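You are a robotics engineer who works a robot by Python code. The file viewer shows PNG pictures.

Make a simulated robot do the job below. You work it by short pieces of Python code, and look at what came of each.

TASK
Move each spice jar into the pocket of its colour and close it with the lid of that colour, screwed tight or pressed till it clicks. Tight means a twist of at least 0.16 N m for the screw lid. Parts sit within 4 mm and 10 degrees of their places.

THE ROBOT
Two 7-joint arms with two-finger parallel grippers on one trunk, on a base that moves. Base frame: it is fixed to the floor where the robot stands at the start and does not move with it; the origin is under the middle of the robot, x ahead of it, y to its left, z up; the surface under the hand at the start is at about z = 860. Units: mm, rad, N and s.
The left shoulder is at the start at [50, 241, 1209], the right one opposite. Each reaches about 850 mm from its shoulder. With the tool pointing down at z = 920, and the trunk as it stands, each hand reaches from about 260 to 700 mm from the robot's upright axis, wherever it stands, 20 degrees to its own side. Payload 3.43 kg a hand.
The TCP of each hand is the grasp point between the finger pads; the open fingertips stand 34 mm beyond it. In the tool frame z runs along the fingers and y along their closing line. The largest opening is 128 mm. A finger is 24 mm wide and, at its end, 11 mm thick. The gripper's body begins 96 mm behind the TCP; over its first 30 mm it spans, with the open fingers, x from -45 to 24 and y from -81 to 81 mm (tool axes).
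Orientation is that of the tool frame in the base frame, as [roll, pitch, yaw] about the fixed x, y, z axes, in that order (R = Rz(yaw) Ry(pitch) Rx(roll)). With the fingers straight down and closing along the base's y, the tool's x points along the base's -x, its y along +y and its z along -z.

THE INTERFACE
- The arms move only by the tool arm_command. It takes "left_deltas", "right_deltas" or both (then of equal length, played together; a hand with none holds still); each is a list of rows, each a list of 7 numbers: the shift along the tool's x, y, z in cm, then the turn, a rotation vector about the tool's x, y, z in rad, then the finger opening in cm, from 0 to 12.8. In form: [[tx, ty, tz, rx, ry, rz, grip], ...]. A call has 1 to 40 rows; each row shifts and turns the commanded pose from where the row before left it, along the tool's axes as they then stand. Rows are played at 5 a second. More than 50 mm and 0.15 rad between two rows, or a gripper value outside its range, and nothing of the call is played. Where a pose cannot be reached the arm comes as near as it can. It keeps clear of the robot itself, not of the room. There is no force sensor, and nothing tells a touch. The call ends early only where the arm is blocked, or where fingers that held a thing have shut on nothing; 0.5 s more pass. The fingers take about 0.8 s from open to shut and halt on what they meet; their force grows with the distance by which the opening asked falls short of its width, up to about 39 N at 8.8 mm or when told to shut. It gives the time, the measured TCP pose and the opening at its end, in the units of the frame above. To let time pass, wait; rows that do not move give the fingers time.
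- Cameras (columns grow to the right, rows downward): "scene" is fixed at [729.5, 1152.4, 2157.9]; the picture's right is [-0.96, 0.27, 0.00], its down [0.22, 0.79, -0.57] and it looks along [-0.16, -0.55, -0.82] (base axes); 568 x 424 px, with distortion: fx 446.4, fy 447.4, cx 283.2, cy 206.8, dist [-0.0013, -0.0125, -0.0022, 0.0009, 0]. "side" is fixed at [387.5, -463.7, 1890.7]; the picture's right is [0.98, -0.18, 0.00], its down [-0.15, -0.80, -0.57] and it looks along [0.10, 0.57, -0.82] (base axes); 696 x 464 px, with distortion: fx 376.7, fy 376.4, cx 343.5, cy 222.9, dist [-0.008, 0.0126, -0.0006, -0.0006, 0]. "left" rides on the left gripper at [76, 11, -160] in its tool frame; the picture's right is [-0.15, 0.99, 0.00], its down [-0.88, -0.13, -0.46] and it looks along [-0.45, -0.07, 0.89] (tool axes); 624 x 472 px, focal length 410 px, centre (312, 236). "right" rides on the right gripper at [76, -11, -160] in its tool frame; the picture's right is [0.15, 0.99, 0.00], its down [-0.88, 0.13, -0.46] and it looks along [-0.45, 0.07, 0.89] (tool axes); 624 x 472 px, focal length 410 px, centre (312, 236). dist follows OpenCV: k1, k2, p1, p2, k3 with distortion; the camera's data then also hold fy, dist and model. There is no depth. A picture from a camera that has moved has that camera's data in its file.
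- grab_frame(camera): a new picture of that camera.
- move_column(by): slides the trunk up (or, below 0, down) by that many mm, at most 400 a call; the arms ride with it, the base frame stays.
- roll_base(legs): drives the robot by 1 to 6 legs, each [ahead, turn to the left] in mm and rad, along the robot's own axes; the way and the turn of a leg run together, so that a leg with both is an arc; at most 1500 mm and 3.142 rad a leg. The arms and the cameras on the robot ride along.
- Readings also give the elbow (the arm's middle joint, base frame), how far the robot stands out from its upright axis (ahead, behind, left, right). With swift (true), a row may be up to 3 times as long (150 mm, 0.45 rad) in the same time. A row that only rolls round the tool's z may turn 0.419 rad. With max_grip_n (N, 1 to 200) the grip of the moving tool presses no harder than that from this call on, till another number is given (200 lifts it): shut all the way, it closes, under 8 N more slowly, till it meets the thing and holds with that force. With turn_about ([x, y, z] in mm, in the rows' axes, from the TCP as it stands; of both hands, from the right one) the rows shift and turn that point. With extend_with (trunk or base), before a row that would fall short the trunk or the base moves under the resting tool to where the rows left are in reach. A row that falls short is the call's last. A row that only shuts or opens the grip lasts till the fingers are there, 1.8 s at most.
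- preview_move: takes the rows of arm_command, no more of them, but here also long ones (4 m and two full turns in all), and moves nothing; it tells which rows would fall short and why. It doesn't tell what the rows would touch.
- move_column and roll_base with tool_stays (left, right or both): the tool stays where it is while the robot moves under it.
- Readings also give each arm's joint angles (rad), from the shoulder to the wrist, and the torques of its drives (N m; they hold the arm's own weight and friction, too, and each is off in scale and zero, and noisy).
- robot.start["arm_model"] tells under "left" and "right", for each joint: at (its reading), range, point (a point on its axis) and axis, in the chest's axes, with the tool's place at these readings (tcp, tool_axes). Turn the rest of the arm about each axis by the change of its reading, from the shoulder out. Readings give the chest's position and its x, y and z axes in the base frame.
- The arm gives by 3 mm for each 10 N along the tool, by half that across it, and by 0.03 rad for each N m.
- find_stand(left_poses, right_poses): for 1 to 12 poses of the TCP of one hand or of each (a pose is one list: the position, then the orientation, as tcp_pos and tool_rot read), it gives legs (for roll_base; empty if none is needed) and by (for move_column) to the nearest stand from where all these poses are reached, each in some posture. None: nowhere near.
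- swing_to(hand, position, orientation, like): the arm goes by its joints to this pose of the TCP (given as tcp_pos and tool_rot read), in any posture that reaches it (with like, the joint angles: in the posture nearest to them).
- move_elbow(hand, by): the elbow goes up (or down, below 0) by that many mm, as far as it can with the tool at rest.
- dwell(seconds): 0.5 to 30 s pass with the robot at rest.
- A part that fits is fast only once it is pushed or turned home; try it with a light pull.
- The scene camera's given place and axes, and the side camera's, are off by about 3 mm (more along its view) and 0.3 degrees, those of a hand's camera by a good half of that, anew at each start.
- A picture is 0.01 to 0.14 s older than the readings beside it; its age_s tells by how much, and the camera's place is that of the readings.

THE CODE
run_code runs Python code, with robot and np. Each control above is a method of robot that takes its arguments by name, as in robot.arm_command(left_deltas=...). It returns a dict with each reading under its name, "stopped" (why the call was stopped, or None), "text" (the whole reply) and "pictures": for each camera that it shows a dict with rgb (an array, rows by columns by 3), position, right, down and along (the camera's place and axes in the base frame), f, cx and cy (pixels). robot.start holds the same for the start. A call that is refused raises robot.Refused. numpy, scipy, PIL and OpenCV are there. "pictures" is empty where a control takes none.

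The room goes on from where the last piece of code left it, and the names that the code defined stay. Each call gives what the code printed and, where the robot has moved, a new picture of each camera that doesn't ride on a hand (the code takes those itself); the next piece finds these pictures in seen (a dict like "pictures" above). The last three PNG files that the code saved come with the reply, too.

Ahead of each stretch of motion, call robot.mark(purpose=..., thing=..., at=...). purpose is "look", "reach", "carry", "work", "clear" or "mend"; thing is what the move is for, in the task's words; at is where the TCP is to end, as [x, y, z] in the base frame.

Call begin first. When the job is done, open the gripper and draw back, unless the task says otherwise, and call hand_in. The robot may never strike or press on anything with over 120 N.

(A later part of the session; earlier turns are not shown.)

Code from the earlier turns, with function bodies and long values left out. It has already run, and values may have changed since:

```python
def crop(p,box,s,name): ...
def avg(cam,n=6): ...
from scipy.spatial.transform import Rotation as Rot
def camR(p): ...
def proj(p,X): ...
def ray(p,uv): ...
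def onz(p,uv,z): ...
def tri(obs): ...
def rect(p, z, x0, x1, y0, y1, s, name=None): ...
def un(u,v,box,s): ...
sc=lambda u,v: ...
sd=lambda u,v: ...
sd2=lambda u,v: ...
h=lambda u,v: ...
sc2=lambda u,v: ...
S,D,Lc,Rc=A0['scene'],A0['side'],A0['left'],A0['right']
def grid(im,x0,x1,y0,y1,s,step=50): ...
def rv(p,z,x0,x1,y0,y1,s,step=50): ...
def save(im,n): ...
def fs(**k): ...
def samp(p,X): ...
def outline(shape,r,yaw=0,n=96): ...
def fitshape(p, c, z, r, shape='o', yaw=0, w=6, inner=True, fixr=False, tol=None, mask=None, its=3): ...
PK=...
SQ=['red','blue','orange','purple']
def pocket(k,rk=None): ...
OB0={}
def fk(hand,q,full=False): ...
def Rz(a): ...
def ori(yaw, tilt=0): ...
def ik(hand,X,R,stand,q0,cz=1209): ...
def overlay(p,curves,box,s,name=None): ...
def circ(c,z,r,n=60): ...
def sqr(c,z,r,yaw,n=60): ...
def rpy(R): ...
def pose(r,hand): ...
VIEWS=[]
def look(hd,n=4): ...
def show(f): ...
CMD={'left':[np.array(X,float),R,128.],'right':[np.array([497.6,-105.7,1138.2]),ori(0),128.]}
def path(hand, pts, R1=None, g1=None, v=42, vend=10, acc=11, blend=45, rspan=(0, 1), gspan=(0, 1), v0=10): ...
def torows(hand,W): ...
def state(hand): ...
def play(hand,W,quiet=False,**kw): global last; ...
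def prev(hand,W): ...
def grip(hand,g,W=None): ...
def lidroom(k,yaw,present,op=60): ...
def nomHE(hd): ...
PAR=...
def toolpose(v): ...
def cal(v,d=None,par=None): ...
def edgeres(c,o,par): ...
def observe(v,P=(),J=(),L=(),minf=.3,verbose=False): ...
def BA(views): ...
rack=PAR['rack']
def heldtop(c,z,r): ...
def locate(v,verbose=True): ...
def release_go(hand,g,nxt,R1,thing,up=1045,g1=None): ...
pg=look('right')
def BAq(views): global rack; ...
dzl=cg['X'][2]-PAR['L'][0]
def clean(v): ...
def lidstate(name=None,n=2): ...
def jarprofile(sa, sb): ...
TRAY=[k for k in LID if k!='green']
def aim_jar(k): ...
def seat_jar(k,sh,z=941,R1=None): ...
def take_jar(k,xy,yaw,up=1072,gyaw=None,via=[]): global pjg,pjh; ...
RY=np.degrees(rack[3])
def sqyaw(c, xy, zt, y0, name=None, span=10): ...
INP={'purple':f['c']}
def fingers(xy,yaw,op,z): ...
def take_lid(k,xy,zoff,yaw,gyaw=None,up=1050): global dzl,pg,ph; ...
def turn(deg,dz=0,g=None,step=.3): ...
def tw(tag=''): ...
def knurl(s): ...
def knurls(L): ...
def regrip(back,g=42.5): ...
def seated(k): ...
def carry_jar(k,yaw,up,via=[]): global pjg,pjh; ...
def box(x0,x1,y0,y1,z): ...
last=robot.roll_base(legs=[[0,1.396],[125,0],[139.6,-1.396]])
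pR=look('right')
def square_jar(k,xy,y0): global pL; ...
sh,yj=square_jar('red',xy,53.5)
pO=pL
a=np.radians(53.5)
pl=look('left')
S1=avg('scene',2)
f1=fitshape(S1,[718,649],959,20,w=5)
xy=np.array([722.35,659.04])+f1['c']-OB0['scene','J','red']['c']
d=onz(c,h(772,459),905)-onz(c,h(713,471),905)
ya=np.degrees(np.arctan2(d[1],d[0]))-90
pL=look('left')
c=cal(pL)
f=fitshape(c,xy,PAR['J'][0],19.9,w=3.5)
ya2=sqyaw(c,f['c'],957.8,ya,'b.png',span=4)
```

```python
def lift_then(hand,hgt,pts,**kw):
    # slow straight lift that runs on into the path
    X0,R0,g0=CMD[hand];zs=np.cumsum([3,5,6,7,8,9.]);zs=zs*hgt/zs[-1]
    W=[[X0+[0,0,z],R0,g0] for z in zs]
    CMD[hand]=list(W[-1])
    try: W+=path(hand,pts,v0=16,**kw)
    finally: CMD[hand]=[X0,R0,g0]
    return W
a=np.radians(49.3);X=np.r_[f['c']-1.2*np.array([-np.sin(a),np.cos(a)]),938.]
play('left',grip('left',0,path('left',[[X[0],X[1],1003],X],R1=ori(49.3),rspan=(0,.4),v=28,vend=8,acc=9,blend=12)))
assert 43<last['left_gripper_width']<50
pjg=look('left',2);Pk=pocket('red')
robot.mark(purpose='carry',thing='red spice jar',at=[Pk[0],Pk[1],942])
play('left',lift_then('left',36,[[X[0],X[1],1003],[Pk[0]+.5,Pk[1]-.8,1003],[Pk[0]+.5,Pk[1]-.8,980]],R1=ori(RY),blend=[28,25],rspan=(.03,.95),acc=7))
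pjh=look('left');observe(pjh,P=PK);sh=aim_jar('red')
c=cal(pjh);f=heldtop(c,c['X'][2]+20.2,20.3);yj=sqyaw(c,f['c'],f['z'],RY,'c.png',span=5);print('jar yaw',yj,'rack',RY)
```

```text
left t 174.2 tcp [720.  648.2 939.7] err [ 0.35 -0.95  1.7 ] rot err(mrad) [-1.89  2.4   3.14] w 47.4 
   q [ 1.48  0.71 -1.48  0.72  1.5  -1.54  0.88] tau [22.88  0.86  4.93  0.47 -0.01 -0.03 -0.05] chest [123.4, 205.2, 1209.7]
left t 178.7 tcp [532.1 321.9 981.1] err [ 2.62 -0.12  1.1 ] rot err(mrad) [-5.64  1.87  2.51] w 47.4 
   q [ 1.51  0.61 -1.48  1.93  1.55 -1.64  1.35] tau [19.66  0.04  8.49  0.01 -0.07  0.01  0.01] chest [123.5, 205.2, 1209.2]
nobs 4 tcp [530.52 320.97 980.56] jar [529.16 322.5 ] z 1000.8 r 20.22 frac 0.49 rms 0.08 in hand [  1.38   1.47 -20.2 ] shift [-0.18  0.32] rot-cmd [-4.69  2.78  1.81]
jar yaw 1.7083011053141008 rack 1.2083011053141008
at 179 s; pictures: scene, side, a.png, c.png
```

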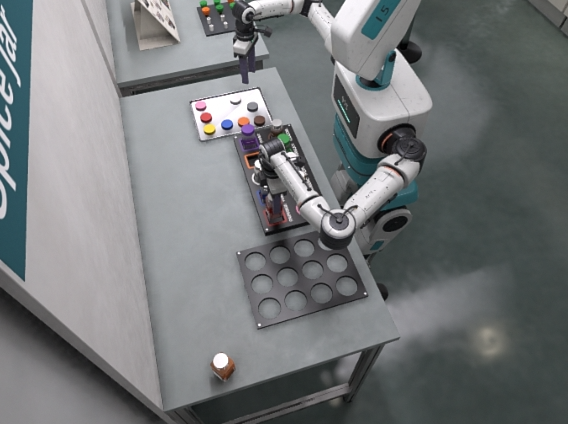

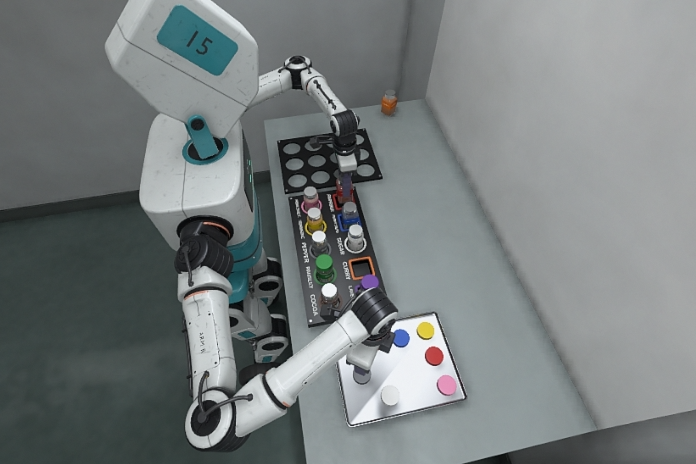

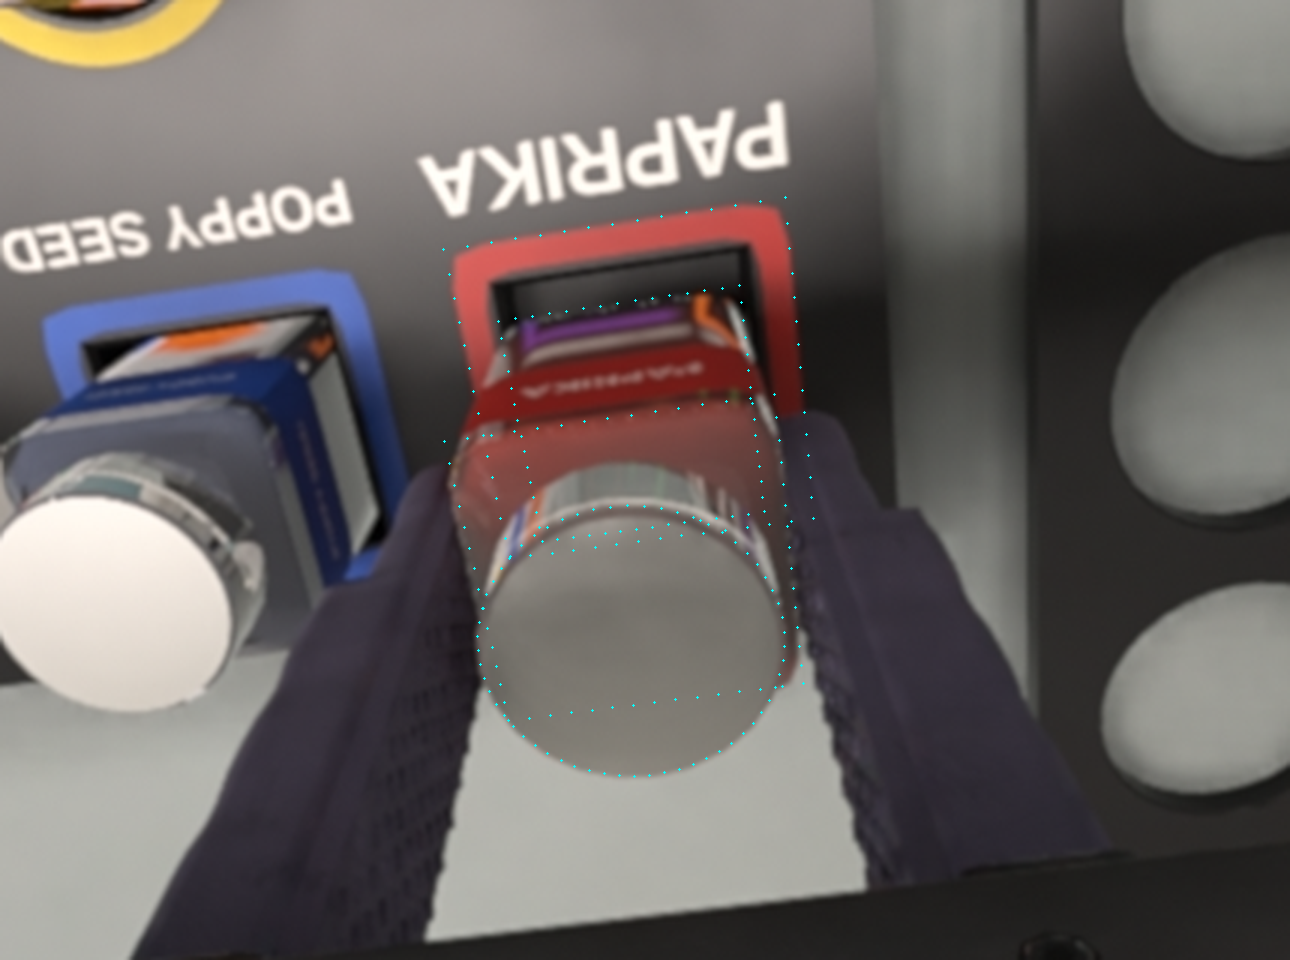

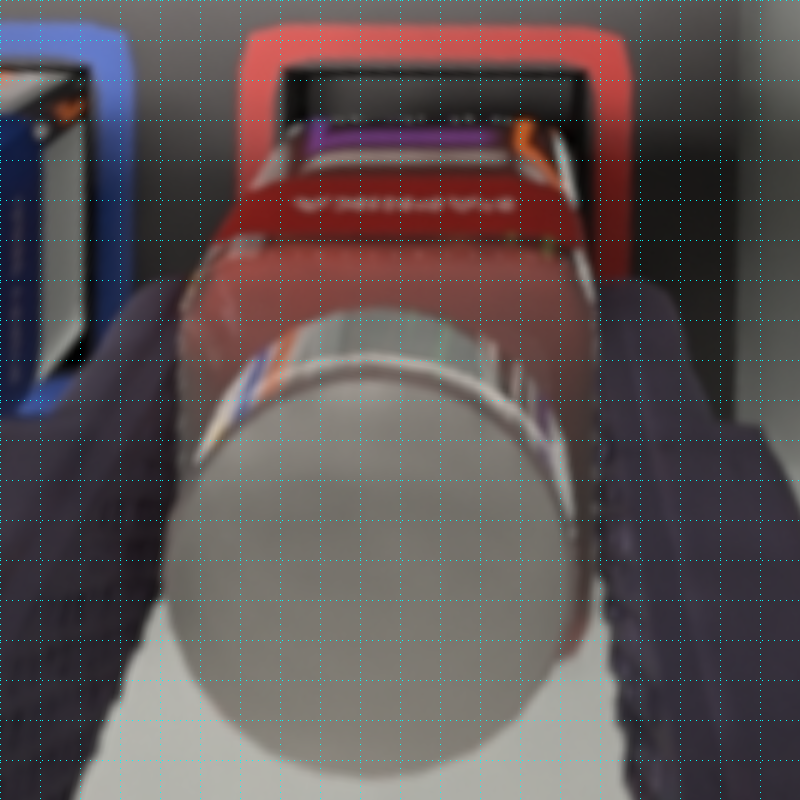

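```python
seat_jar('red',sh+[.3,0],R1=ori(RY-.3));seated('red')
TI=30
def tcp_for(xy,z,yaw): return np.r_[xy[:2],z]-14*ori(yaw,TI)[:,2]
xyO=np.array([800.5,774.7]);Pk=pocket('orange')
for yp in (RY,RY-90):
    Wp=[[np.r_[CMD['left'][0][:2],1045],ori(RY),68],[tcp_for(xyO,1010,37),ori(37,TI),68],[tcp_for(xyO,922,37),ori(37,TI),68],[tcp_for(xyO,990,37),ori(37,TI),68],[tcp_for([660,100],990,yp),ori(yp,TI),68],[tcp_for(Pk,990,yp),ori(yp,TI),68],[tcp_for(Pk,925,yp),ori(yp,TI),68],[tcp_for(Pk,1040,yp),ori(yp,TI),68]]
    prev('left',Wp)
    print(ik('left',Wp[-2][0],Wp[-2][1],(123,205,0),np.array(last['left_joint angles'])))
```

```text
left t 180.0 tcp [530.1 323.  945.1] err [0.5  0.66 4.1 ] rot err(mrad) [ 2.55  3.04 -0.26] w 47.4 
   q [ 1.45  0.61 -1.52  1.93  1.47 -1.59  1.33] tau [15.76  0.08  6.58  0.01 -0.18  0.33 -0.11] chest [123.0, 205.1, 1209.4]
Traceback (most recent call last):
  File "code49", line 2, in <module>
    seat_jar('red',sh+[.3,0],R1=ori(RY-.3));seated('red')
    ~~~~~~~~^^^^^^^^^^^^^^^^^^^^^^^^^^^^^^^
  File "code27", line 6, in seat_jar
    assert last['left_tcp_pos'][2]<z+3.5
           ^^^^^^^^^^^^^^^^^^^^^^^^^^^^^
AssertionError
at 180 s; pictures: scene, side
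```

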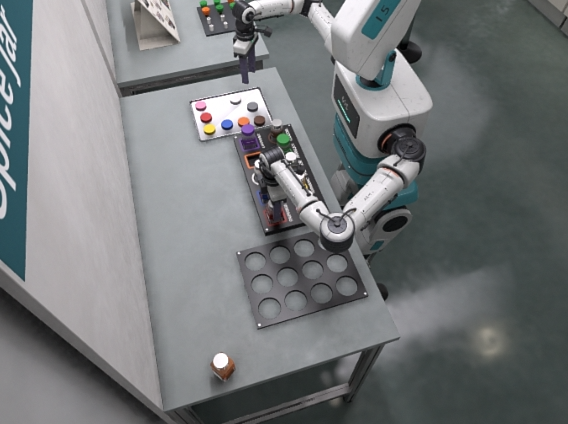

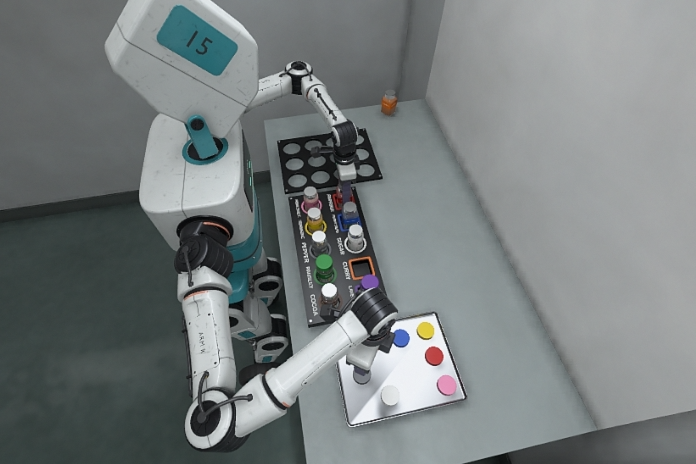

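```python
seated('red');print(cal(pjg)['X'],cal(VIEWS[-1])['X']);crop(VIEWS[-1],(100,30,530,350),2.5,'a.png')
TI=30
def tcp_for(xy,z,yaw): return np.r_[xy[:2],z]-14*ori(yaw,TI)[:,2]
xyO=np.array([800.5,774.7]);Pk=pocket('orange')
for yp in (RY,RY-90):
    Wp=[[np.r_[CMD['left'][0][:2],1045],ori(RY),68],[tcp_for(xyO,1010,37),ori(37,TI),68],[tcp_for(xyO,922,37),ori(37,TI),68],[tcp_for(xyO,990,37),ori(37,TI),68],[tcp_for([660,100],990,yp),ori(yp,TI),68],[tcp_for(Pk,990,yp),ori(yp,TI),68],[tcp_for(Pk,925,yp),ori(yp,TI),68],[tcp_for(Pk,1040,yp),ori(yp,TI),68]]
    prev('left',Wp)
    print(ik('left',Wp[-2][0],Wp[-2][1],(123,205,0),np.array(last['left_joint angles'])))
```

```text
seated red 3 [528.34 322.95] z 964.1 r 20.28 frac 0.50 rms 0.08 [528.98 322.82 885.24]
[719.2  648.32 939.8 ] [529.7  321.45 943.9 ]
every row is in reach
(array([ 1.45, -0.25, -1.69,  1.56,  0.96, -1.62,  1.86]), np.float64(0.00770744285907755))
every row is in reach
(array([ 1.33,  0.17, -1.51,  1.62,  1.4 , -1.08, -0.13]), np.float64(0.015243937600402309))
at 180 s; pictures: scene, side, a.png
```

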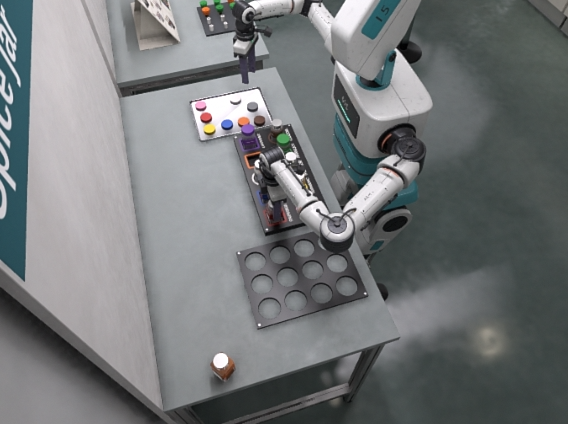

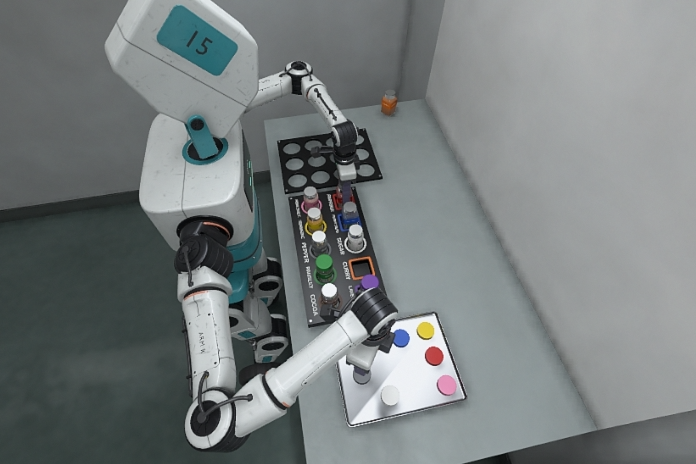

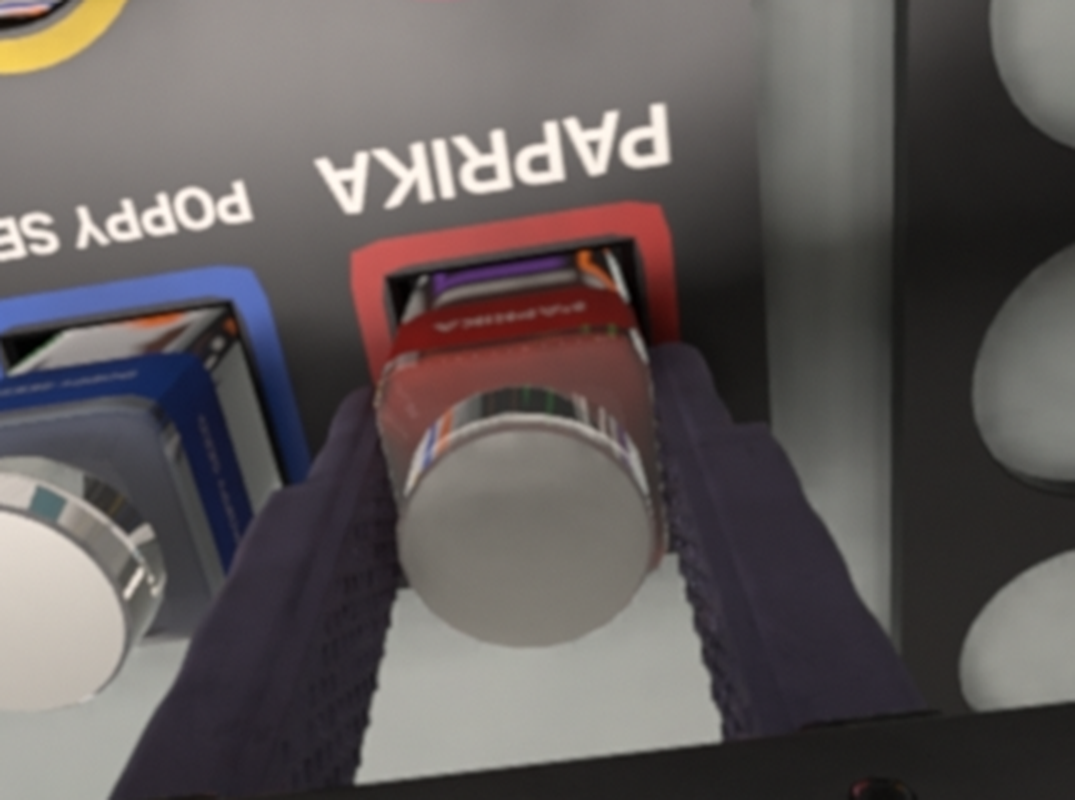

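```python
RO=ori(37,TI);G=tcp_for(xyO,922,37);H=G-85*RO[:,2]
X=CMD['left'][0].copy()
robot.mark(purpose='clear',thing='red spice jar',at=[X[0],X[1],1045])
play('left',grip('left',66),quiet=True);assert last['left_gripper_width']>60
robot.mark(purpose='reach',thing='orange spice jar',at=G.tolist())
play('left',path('left',[[X[0],X[1],1048],G-130*RO[:,2],H],R1=RO,g1=72,blend=[30,45],rspan=(.2,.92),gspan=(.3,.7)))
pL=look('left');c=cal(pL);f=fitshape(c,xyO,PAR['J'][0],19.9,w=3.5);ya=sqyaw(c,f['c'],957.8,37,'b.png',span=5);print(show(f),ya,c['X']-CMD['left'][0])
overlay(c,[circ(f['c'],f['z'],20),sqr(f['c'],f['z']-25,23.4,np.radians(ya)),sqr(f['c'],862,23.4,np.radians(ya))],(230,40,400,260),4.5,'a.png');
```

```text
left t 184.8 tcp [ 761.9  746.4 1008.3] err [0.93 1.49 0.56] rot err(mrad) [-2.58  2.56  1.53] w 72.5 
   q [ 1.5   0.96 -1.43  1.08  1.13 -1.25  0.81] tau [20.63  1.49  7.04  1.04 -0.37  0.34 -0.03] chest [121.9, 205.9, 1209.7]
[799.68 774.46] z 957.8 r 20.45 frac 0.55 rms 0.15 36.75 [ 0.34  0.46 -0.1 ]
at 185 s; pictures: scene, side, b.png, a.png
```

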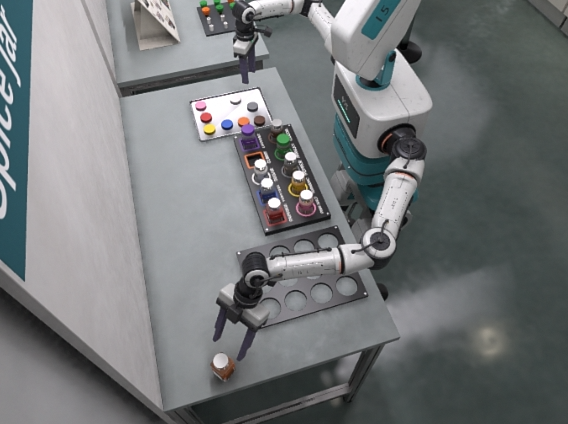

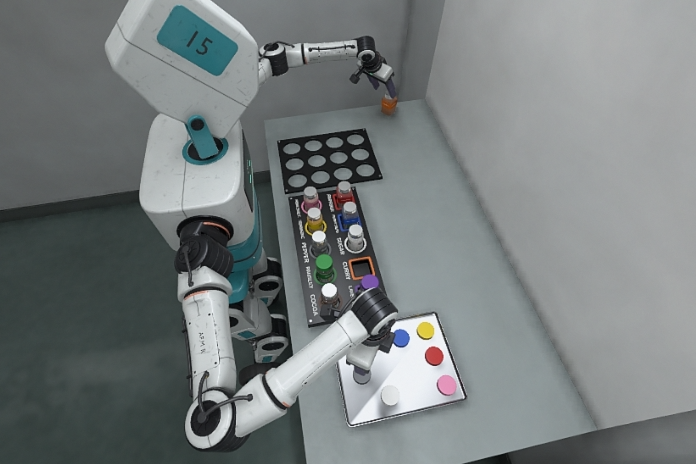

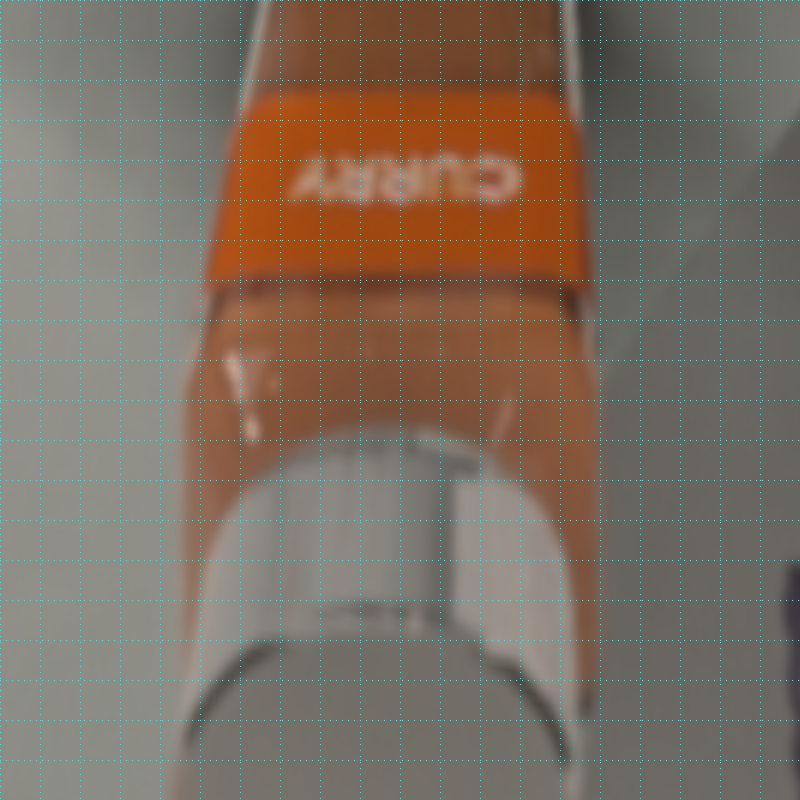

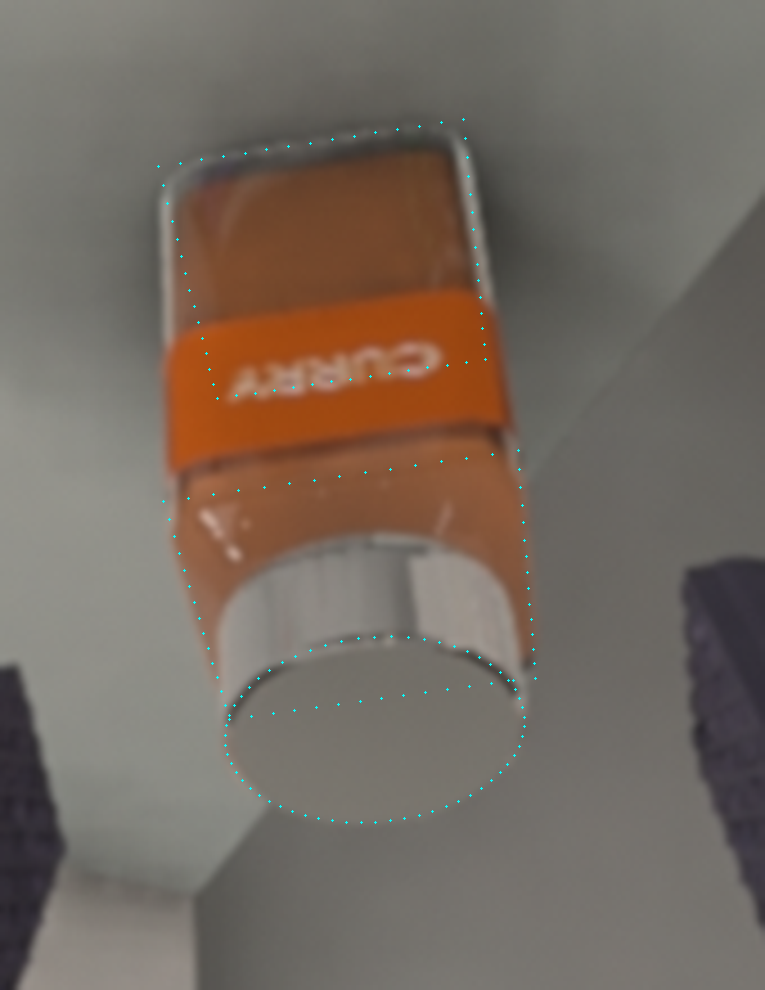

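```python
a=np.radians(37);xyO=np.array([800.2,774.6])
G=tcp_for(xyO-[.3,.4]-1.2*np.array([-np.sin(a),np.cos(a)]),922,37)
play('left',grip('left',0,path('left',[G-65*RO[:,2],G],v=25,vend=8,acc=9,blend=12)))
assert 43<last['left_gripper_width']<50
pjg=look('left');Pk=pocket('orange')
E=tcp_for(Pk-[0.5,1.2,0],964,RY)
robot.mark(purpose='carry',thing='orange spice jar',at=[E[0],E[1],939])
play('left',lift_then('left',36,[[G[0],G[1],1000],[E[0]+110,E[1],1000],[E[0],E[1],1000],E],R1=ori(RY,TI),blend=[28,160,22],rspan=(.03,.8),acc=7))
pjh=look('left');observe(pjh,P=PK,minf=.2,verbose=True);c=clean(pjh);locate(pjh);cg=cal(pjg)
crop(pjg,(0,0,624,472),2,'b.png');crop(pjh,(0,0,624,472),2,'a.png')
```

```text
left t 187.4 tcp [795.4 770.2 934.9] err [0.37 1.17 0.78] rot err(mrad) [-2.58  2.56  1.53] w 47.6 
   q [ 1.4   0.77 -1.45  0.67  1.19 -1.03  0.64] tau [22.83  2.1   4.6   0.25 -0.19  0.37 -0.06] chest [121.7, 205.9, 1209.5]
left t 194.3 tcp [528.4  57.3 976.3] err [ 1.35 -0.04  0.18] rot err(mrad) [-3.92 -2.49  2.2 ] w 47.6 
   q [ 1.48 -0.25 -1.59  1.58  0.98 -1.71  1.81] tau [17.41 -1.44  8.41  0.93 -0.61 -0.12 -0.1 ] chest [121.9, 205.8, 1209.8]
P red None
P blue None
P white [531.24 147.17] z 885.2 r 34.64 frac 0.70 rms 0.06
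P orange [533.09  59.61] z 885.2 r 34.64 frac 0.69 rms 0.05
P purple [535.14 -28.17] z 885.2 r 34.69 frac 0.62 rms 0.05
P pink None
P yellow None
P grey None
P green None
P brown None
loc [ 0.74 -0.9   0.85  0.77  0.24 -0.28] X [528.25  56.74 976.78] X-cmd [ 1.2  -0.6   0.66] rot-cmd [-2.9  -1.49  0.12] [('Pwhite', 0.12), ('Porange', 0.12), ('Ppurple', 0.08)]
at 194 s; pictures: scene, side, b.png, a.png
```

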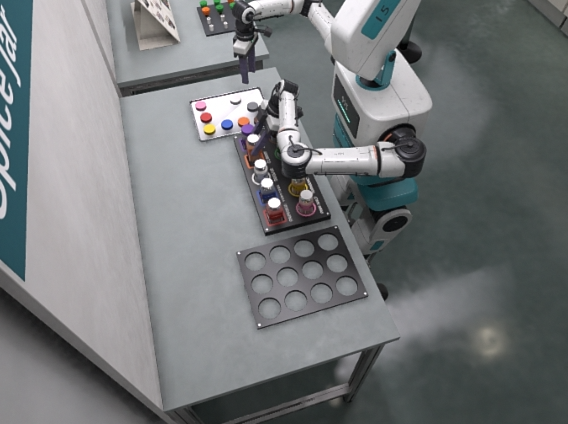

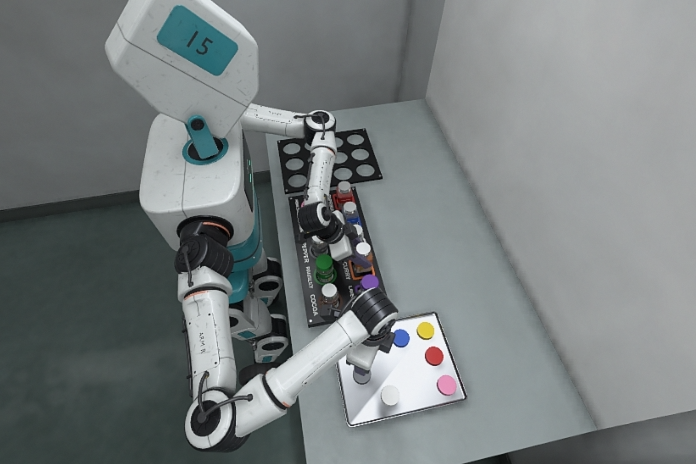

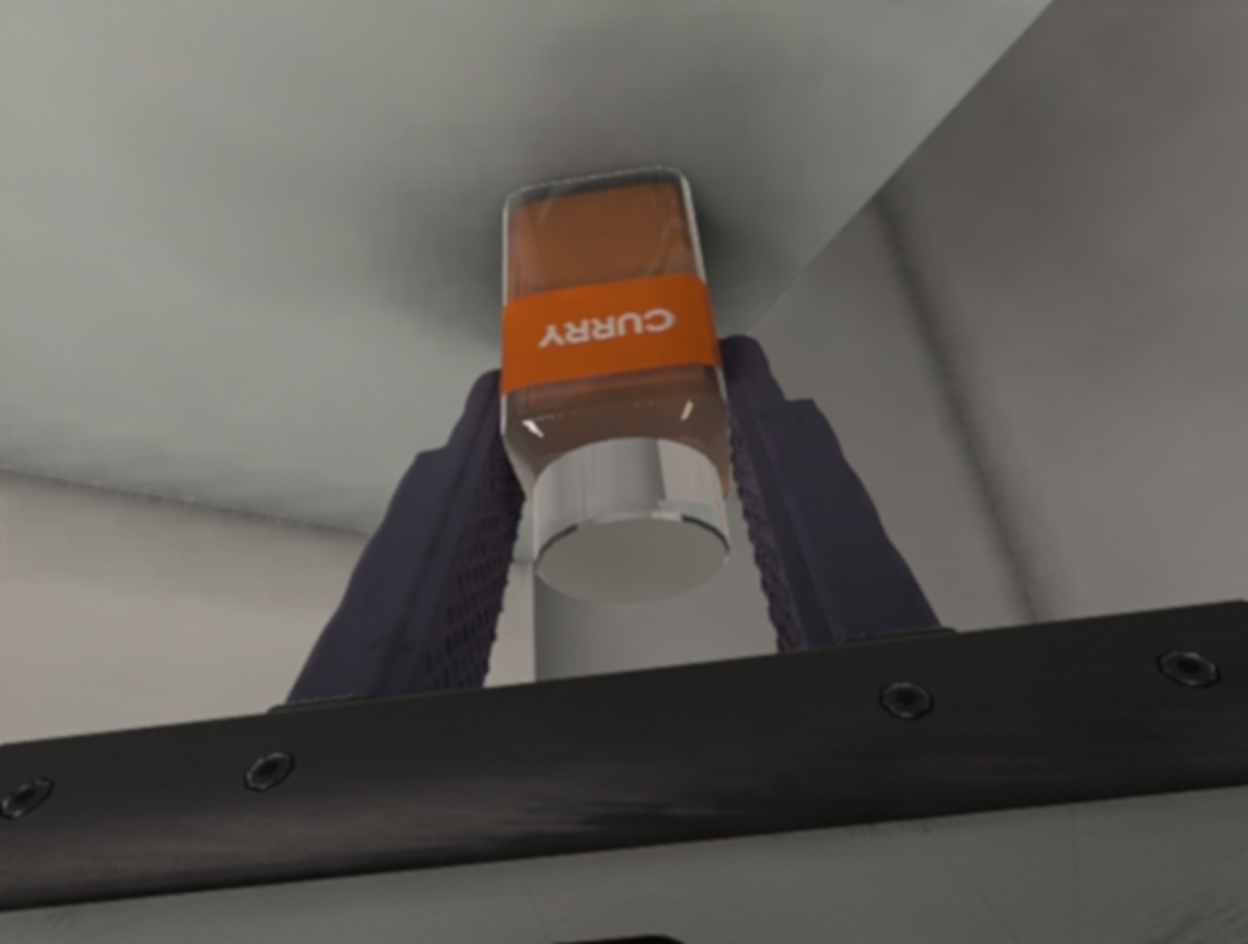

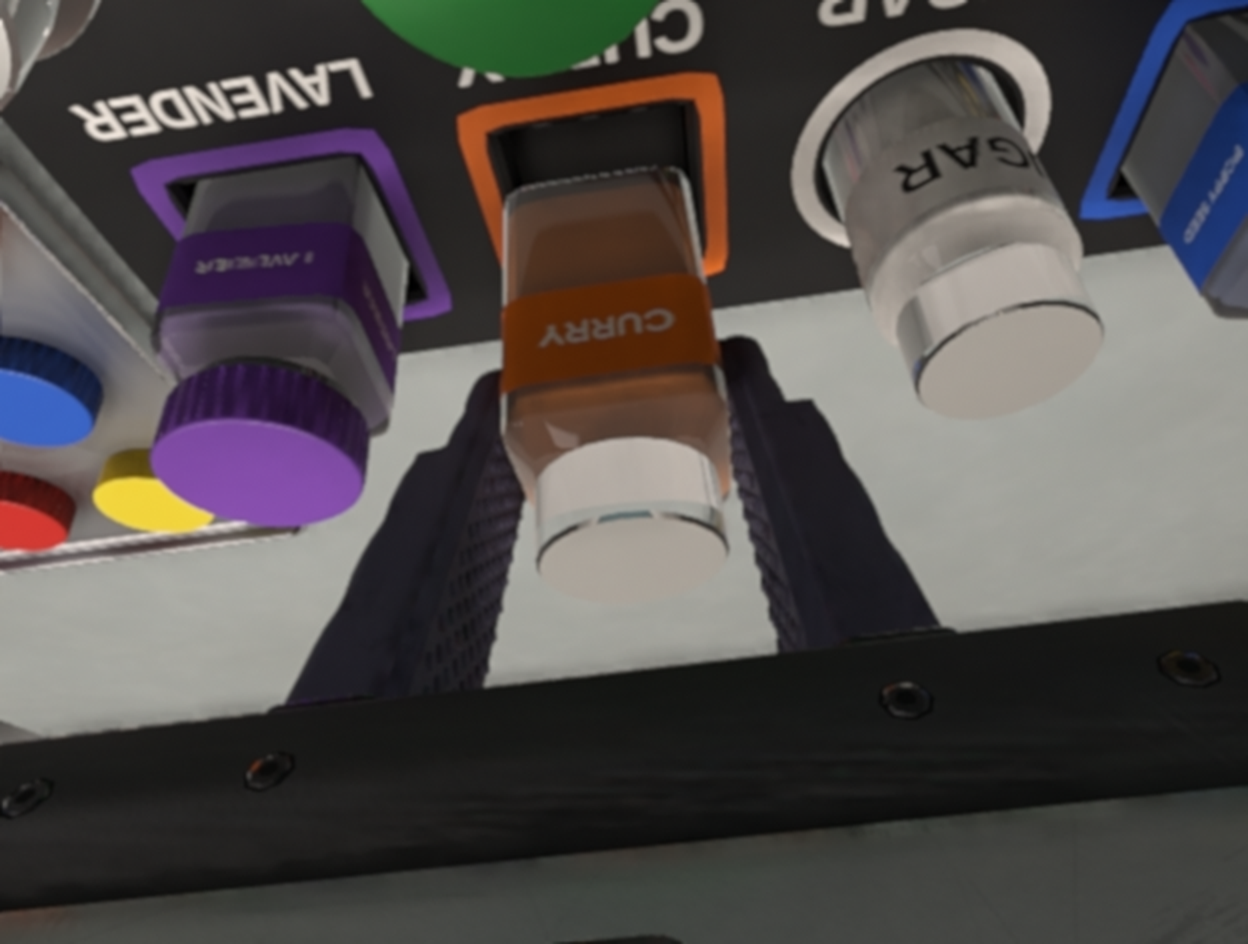

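```python
T_=lambda P:c['X']+c['R']@cg['R'].T@(np.array(P)-cg['X'])
fg=fitshape(cg,xyO,957.8,20,w=2.5,tol=.3);print(cg['X'],show(fg))
top=T_(np.r_[xyO,957.8]);bot=T_(np.r_[xyO,862]);print(top,bot,Pk)
f=fitshape(c,top,top[2],20,w=2.5,tol=.3);print(show(f));yj=sqyaw(c,f['c'],top[2],RY,span=5);print(yj)
overlay(c,[circ(top,top[2],20),sqr(top,top[2]-28,23.4,rack[3]),sqr(bot,bot[2],23.4,rack[3]),sqr(Pk,Pk[2],34.8,rack[3])],(215,20,400,310),4.5,'a.png');
```

```text
[794.64 769.07 935.19] [800.06 774.47] z 957.8 r 20.64 frac 0.49 rms 0.12
[535.9   58.02 999.42] [536.31  57.76 903.62] [534.55  58.69 885.24]
[535.19  58.26] z 999.4 r 20.46 frac 0.40 rms 0.12
1.4583011053141008
at 194 s; pictures: a.png
```

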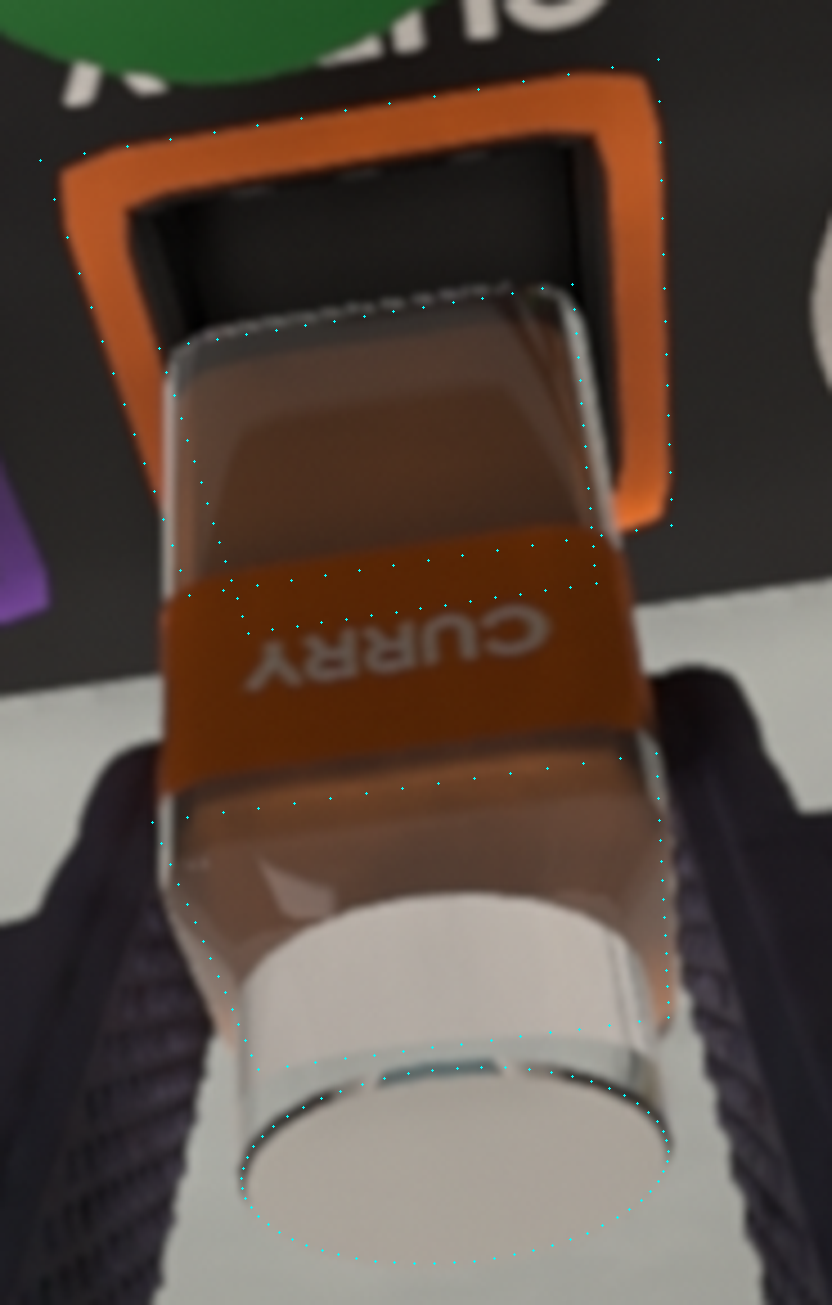

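```python
X=CMD['left'][0]+[-1.1,.6,0]
play('left',path('left',[[X[0],X[1],X[2]-12],[X[0],X[1],938]],v=12,vend=5,acc=5,blend=6))
assert last['left_tcp_pos'][2]<942.5
v=look('left');observe(v,P=PK,minf=.2);c=clean(v);top=T_(np.r_[xyO,957.8]);print(top,len(v['obs']),show(fitshape(c,top,top[2],20,w=2.5,tol=.3)))
X=CMD['left'][0].copy()
robot.mark(purpose='clear',thing='orange spice jar',at=[530,620,1070])
play('left',grip('left',66),quiet=True);assert last['left_gripper_width']>60
play('left',path('left',[[X[0],X[1],1060],[530,620,1070]],R1=ori(10),blend=[40],rspan=(.2,.95)))
S1=avg('scene',3);D1=avg('side',3)
save(np.hstack([rv(cal(q),868,400,730,-370,-90,2.6,20) for q in (pR,VIEWS[5])]),'a.png')
```

```text
left t 195.7 tcp [526.8  58.1 939.7] err [0.85 0.16 1.7 ] rot err(mrad) [-3.92 -2.49  2.2 ] w 47.6 
   q [ 1.42 -0.25 -1.67  1.56  0.92 -1.65  1.84] tau [16.31 -2.06  7.88  0.71 -0.36 -0.24 -0.06] chest [121.9, 206.4, 1210.7]
[535.35  58.37 962.07] 2 [534.88  58.49] z 962.1 r 20.53 frac 0.51 rms 0.14
left t 201.0 tcp [ 530.1  619.7 1070.8] err [ 0.1 -0.3  0.8] rot err(mrad) [-2.73  0.53  5.06] w 66.5 
   q [ 1.67  1.32 -1.38  1.81  1.67 -1.85  0.68] tau [12.53 -1.35  7.86 -0.39 -0.07 -0.12 -0.08] chest [122.4, 206.9, 1209.1]
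at 201 s; pictures: scene, side, a.png
```

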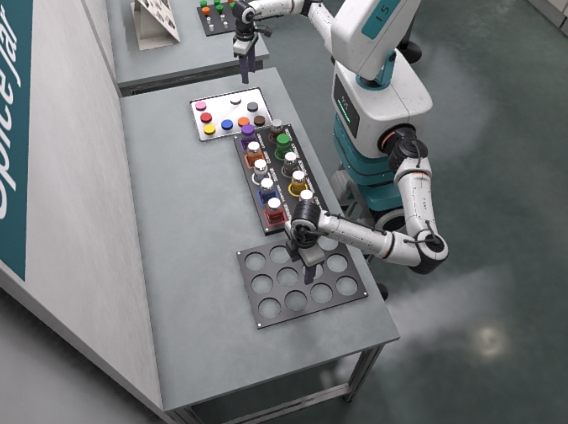

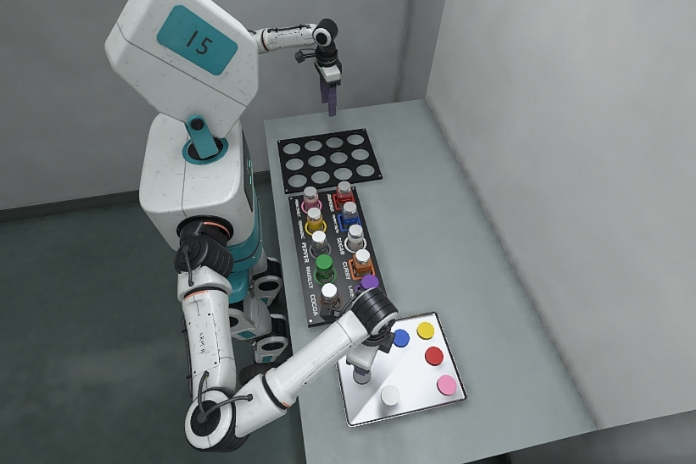

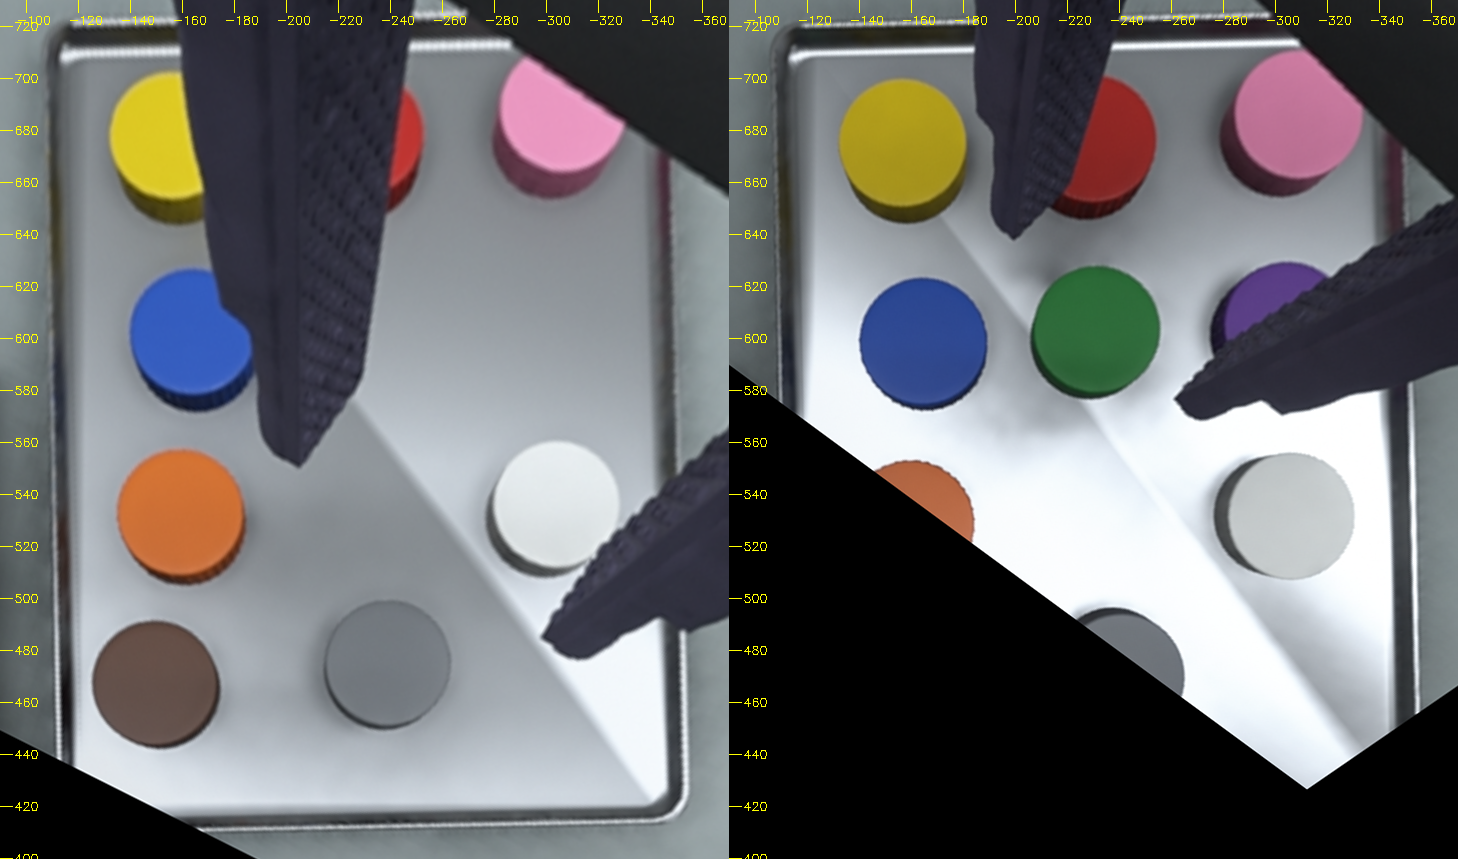

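```python
INP['orange']=np.array([534.9,58.5])
PAR['Lorange']=np.array([528.9,-161.0]);PAR['Lbrown']=.5*(PAR['Lbrown']+[465.3,-151.6])
def lidroom(k,yaw,present,op=56):
    pts=fingers(PAR['L'+k],yaw,op,0)[:,:2]
    m=[np.linalg.norm(pts-PAR['L'+o],axis=1).min()-23.5 for o in present if o!=k]
    yy=pts[:,1]-.017*(pts[:,0]-560);xx=pts[:,0]+.017*(pts[:,1]+230)
    return min(m+[(-118-yy).min(),(yy+343).min(),(710-xx).min(),(xx-420).min()])
order=['grey','white','blue','red','yellow','pink','orange','brown']
for i,k in enumerate(order): print(k,PAR['L'+k],[(y,int(lidroom(k,y,order[i:]))) for y in range(-150,1,10)])
def pick_lid(k,yaw,up=1045):
    global pg,ph,dzl
    play('right',grip('right',0));assert 43<last['right_gripper_width']<49
    if k in TRAY: TRAY.remove(k)
    X=CMD['right'][0].copy();Pk=pocket(k);J=INP.get(k,Pk[:2])
    pg=look('right');observe(pg,L=TRAY);cg=clean(pg);dzl=cg['X'][2]-PAR['L'][0]
    robot.mark(purpose='carry',thing=k+' lid',at=[Pk[0],Pk[1],1000])
    play('right',path('right',[[X[0],X[1],up],[J[0],J[1],up],[J[0],J[1],1020]],R1=ori(yaw),blend=[60,25],rspan=(.1,.95),acc=7,v0=5))
    ph=lidstate(n=4);c,f=ph[1:];zj=PAR['J'][0]+5
    cv=[sqr(J,zj-25,23.4,rack[3]),sqr(Pk,Pk[2],34.8,rack[3])] if k in SQ else [circ(J,zj-25,23.4),circ(Pk,Pk[2],34.8)]
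    overlay(c,[circ(f['c'],f['z'],23.3),circ(f['c'],f['z']-15.5,23.3),circ(J,zj,20)]+cv,(235,75,405,260),5,'a.png')
    print('dzl',dzl,'shift',J-f['c'],'rot-cmd',1000*Rot.from_matrix(c['R']@CMD['right'][1].T).as_rotvec())
    return J-f['c']
X=np.r_[PAR['Lgrey']+[.5,-.6],901.5]
robot.mark(purpose='reach',thing='grey lid',at=X.tolist())
play('right',path('right',[[X[0],X[1],980],X],R1=ori(-35),rspan=(0,.5),v=35,vend=6,acc=9,blend=40))
sh=pick_lid('grey',0)
```

```text
grey [ 472.84 -237.97] [(-150, 21), (-140, 18), (-130, 15), (-120, 13), (-110, 11), (-100, 12), (-90, 13), (-80, 12), (-70, 11), (-60, 12), (-50, 14), (-40, 18), (-30, 22), (-20, 23), (-10, 22), (0, 24)]
white [ 531.82 -300.3 ] [(-150, 3), (-140, 5), (-130, 8), (-120, 12), (-110, 18), (-100, 23), (-90, 30), (-80, 25), (-70, 19), (-60, 13), (-50, 9), (-40, 5), (-30, 3), (-20, 2), (-10, 2), (0, 3)]
blue [ 595.75 -165.41] [(-150, 8), (-140, 10), (-130, 7), (-120, 3), (-110, 2), (-100, 4), (-90, 4), (-80, 2), (-70, 3), (-60, 6), (-50, 12), (-40, 10), (-30, 8), (-20, 7), (-10, 7), (0, 8)]
red [ 669.81 -227.48] [(-150, 7), (-140, 6), (-130, 2), (-120, 0), (-110, 0), (-100, 0), (-90, 0), (-80, 0), (-70, 0), (-60, 0), (-50, 2), (-40, 5), (-30, 8), (-20, 5), (-10, 5), (0, 7)]
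yellow [ 668.37 -157.89] [(-150, 1), (-140, 3), (-130, 3), (-120, 0), (-110, 0), (-100, 0), (-90, 1), (-80, 0), (-70, 0), (-60, 0), (-50, 2), (-40, 4), (-30, 2), (-20, 1), (-10, 1), (0, 2)]
pink [ 678.7  -302.78] [(-150, -1), (-140, -1), (-130, -4), (-120, -7), (-110, -8), (-100, -8), (-90, -6), (-80, -7), (-70, -8), (-60, -7), (-50, -5), (-40, -2), (-30, -1), (-20, -2), (-10, -2), (0, -1)]
orange [ 528.9 -161. ] [(-150, 2), (-140, 4), (-130, 3), (-120, 0), (-110, 0), (-100, 1), (-90, 1), (-80, 0), (-70, 2), (-60, 6), (-50, 8), (-40, 5), (-30, 2), (-20, 1), (-10, 1), (0, 3)]
brown [ 465.2  -151.23] [(-150, -8), (-140, -6), (-130, -3), (-120, 1), (-110, 5), (-100, 5), (-90, 7), (-80, 6), (-70, 5), (-60, 2), (-50, -2), (-40, -5), (-30, -8), (-20, -9), (-10, -8), (0, -7)]
right t 203.1 tcp [ 473.4 -237.7  901.8] err [0.06 0.87 0.3 ] rot err(mrad) [-0.73  1.73 -3.73] w 60.1 
   q [ 1.6   1.53 -1.84  1.97 -1.67  1.35 -2.09] tau [ 5.37 -0.51  5.06  0.76 -0.14 -0.11  0.23] chest [122.4, 207.0, 1209.1]
right t 204.5 tcp [ 473.2 -237.7  901.6] err [-0.14  0.87  0.1 ] rot err(mrad) [-0.73  1.73 -3.73] w 45.6 
   q [ 1.6   1.53 -1.84  1.97 -1.67  1.35 -2.09] tau [ 6.46 -1.45  5.15  1.3  -0.01  0.    0.21] chest [122.4, 207.0, 1209.1]
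right t 208.7 tcp [ 417.5  144.7 1019.2] err [-2.3   0.27 -0.8 ] rot err(mrad) [0.59 0.   1.59] w 45.6 
   q [ 1.83  0.45 -1.64  2.21 -1.35  1.46 -1.4 ] tau [10.04 -0.45  4.58 -1.04 -0.02 -0.03  0.17] chest [122.4, 207.0, 1208.6]
   cmd z 1020.0 tcp [ 417.84  145.12 1019.15] nobs 9 lid [417.96 145.42] z 997.7 r 23.37 frac 0.43 rms 0.12 in hand [-0.14  0.29 21.47]
dzl 21.471620927920753 shift [ 1.84 -0.99] rot-cmd [ 0.53  1.02 -0.36]
at 209 s; pictures: scene, side, a.png
```

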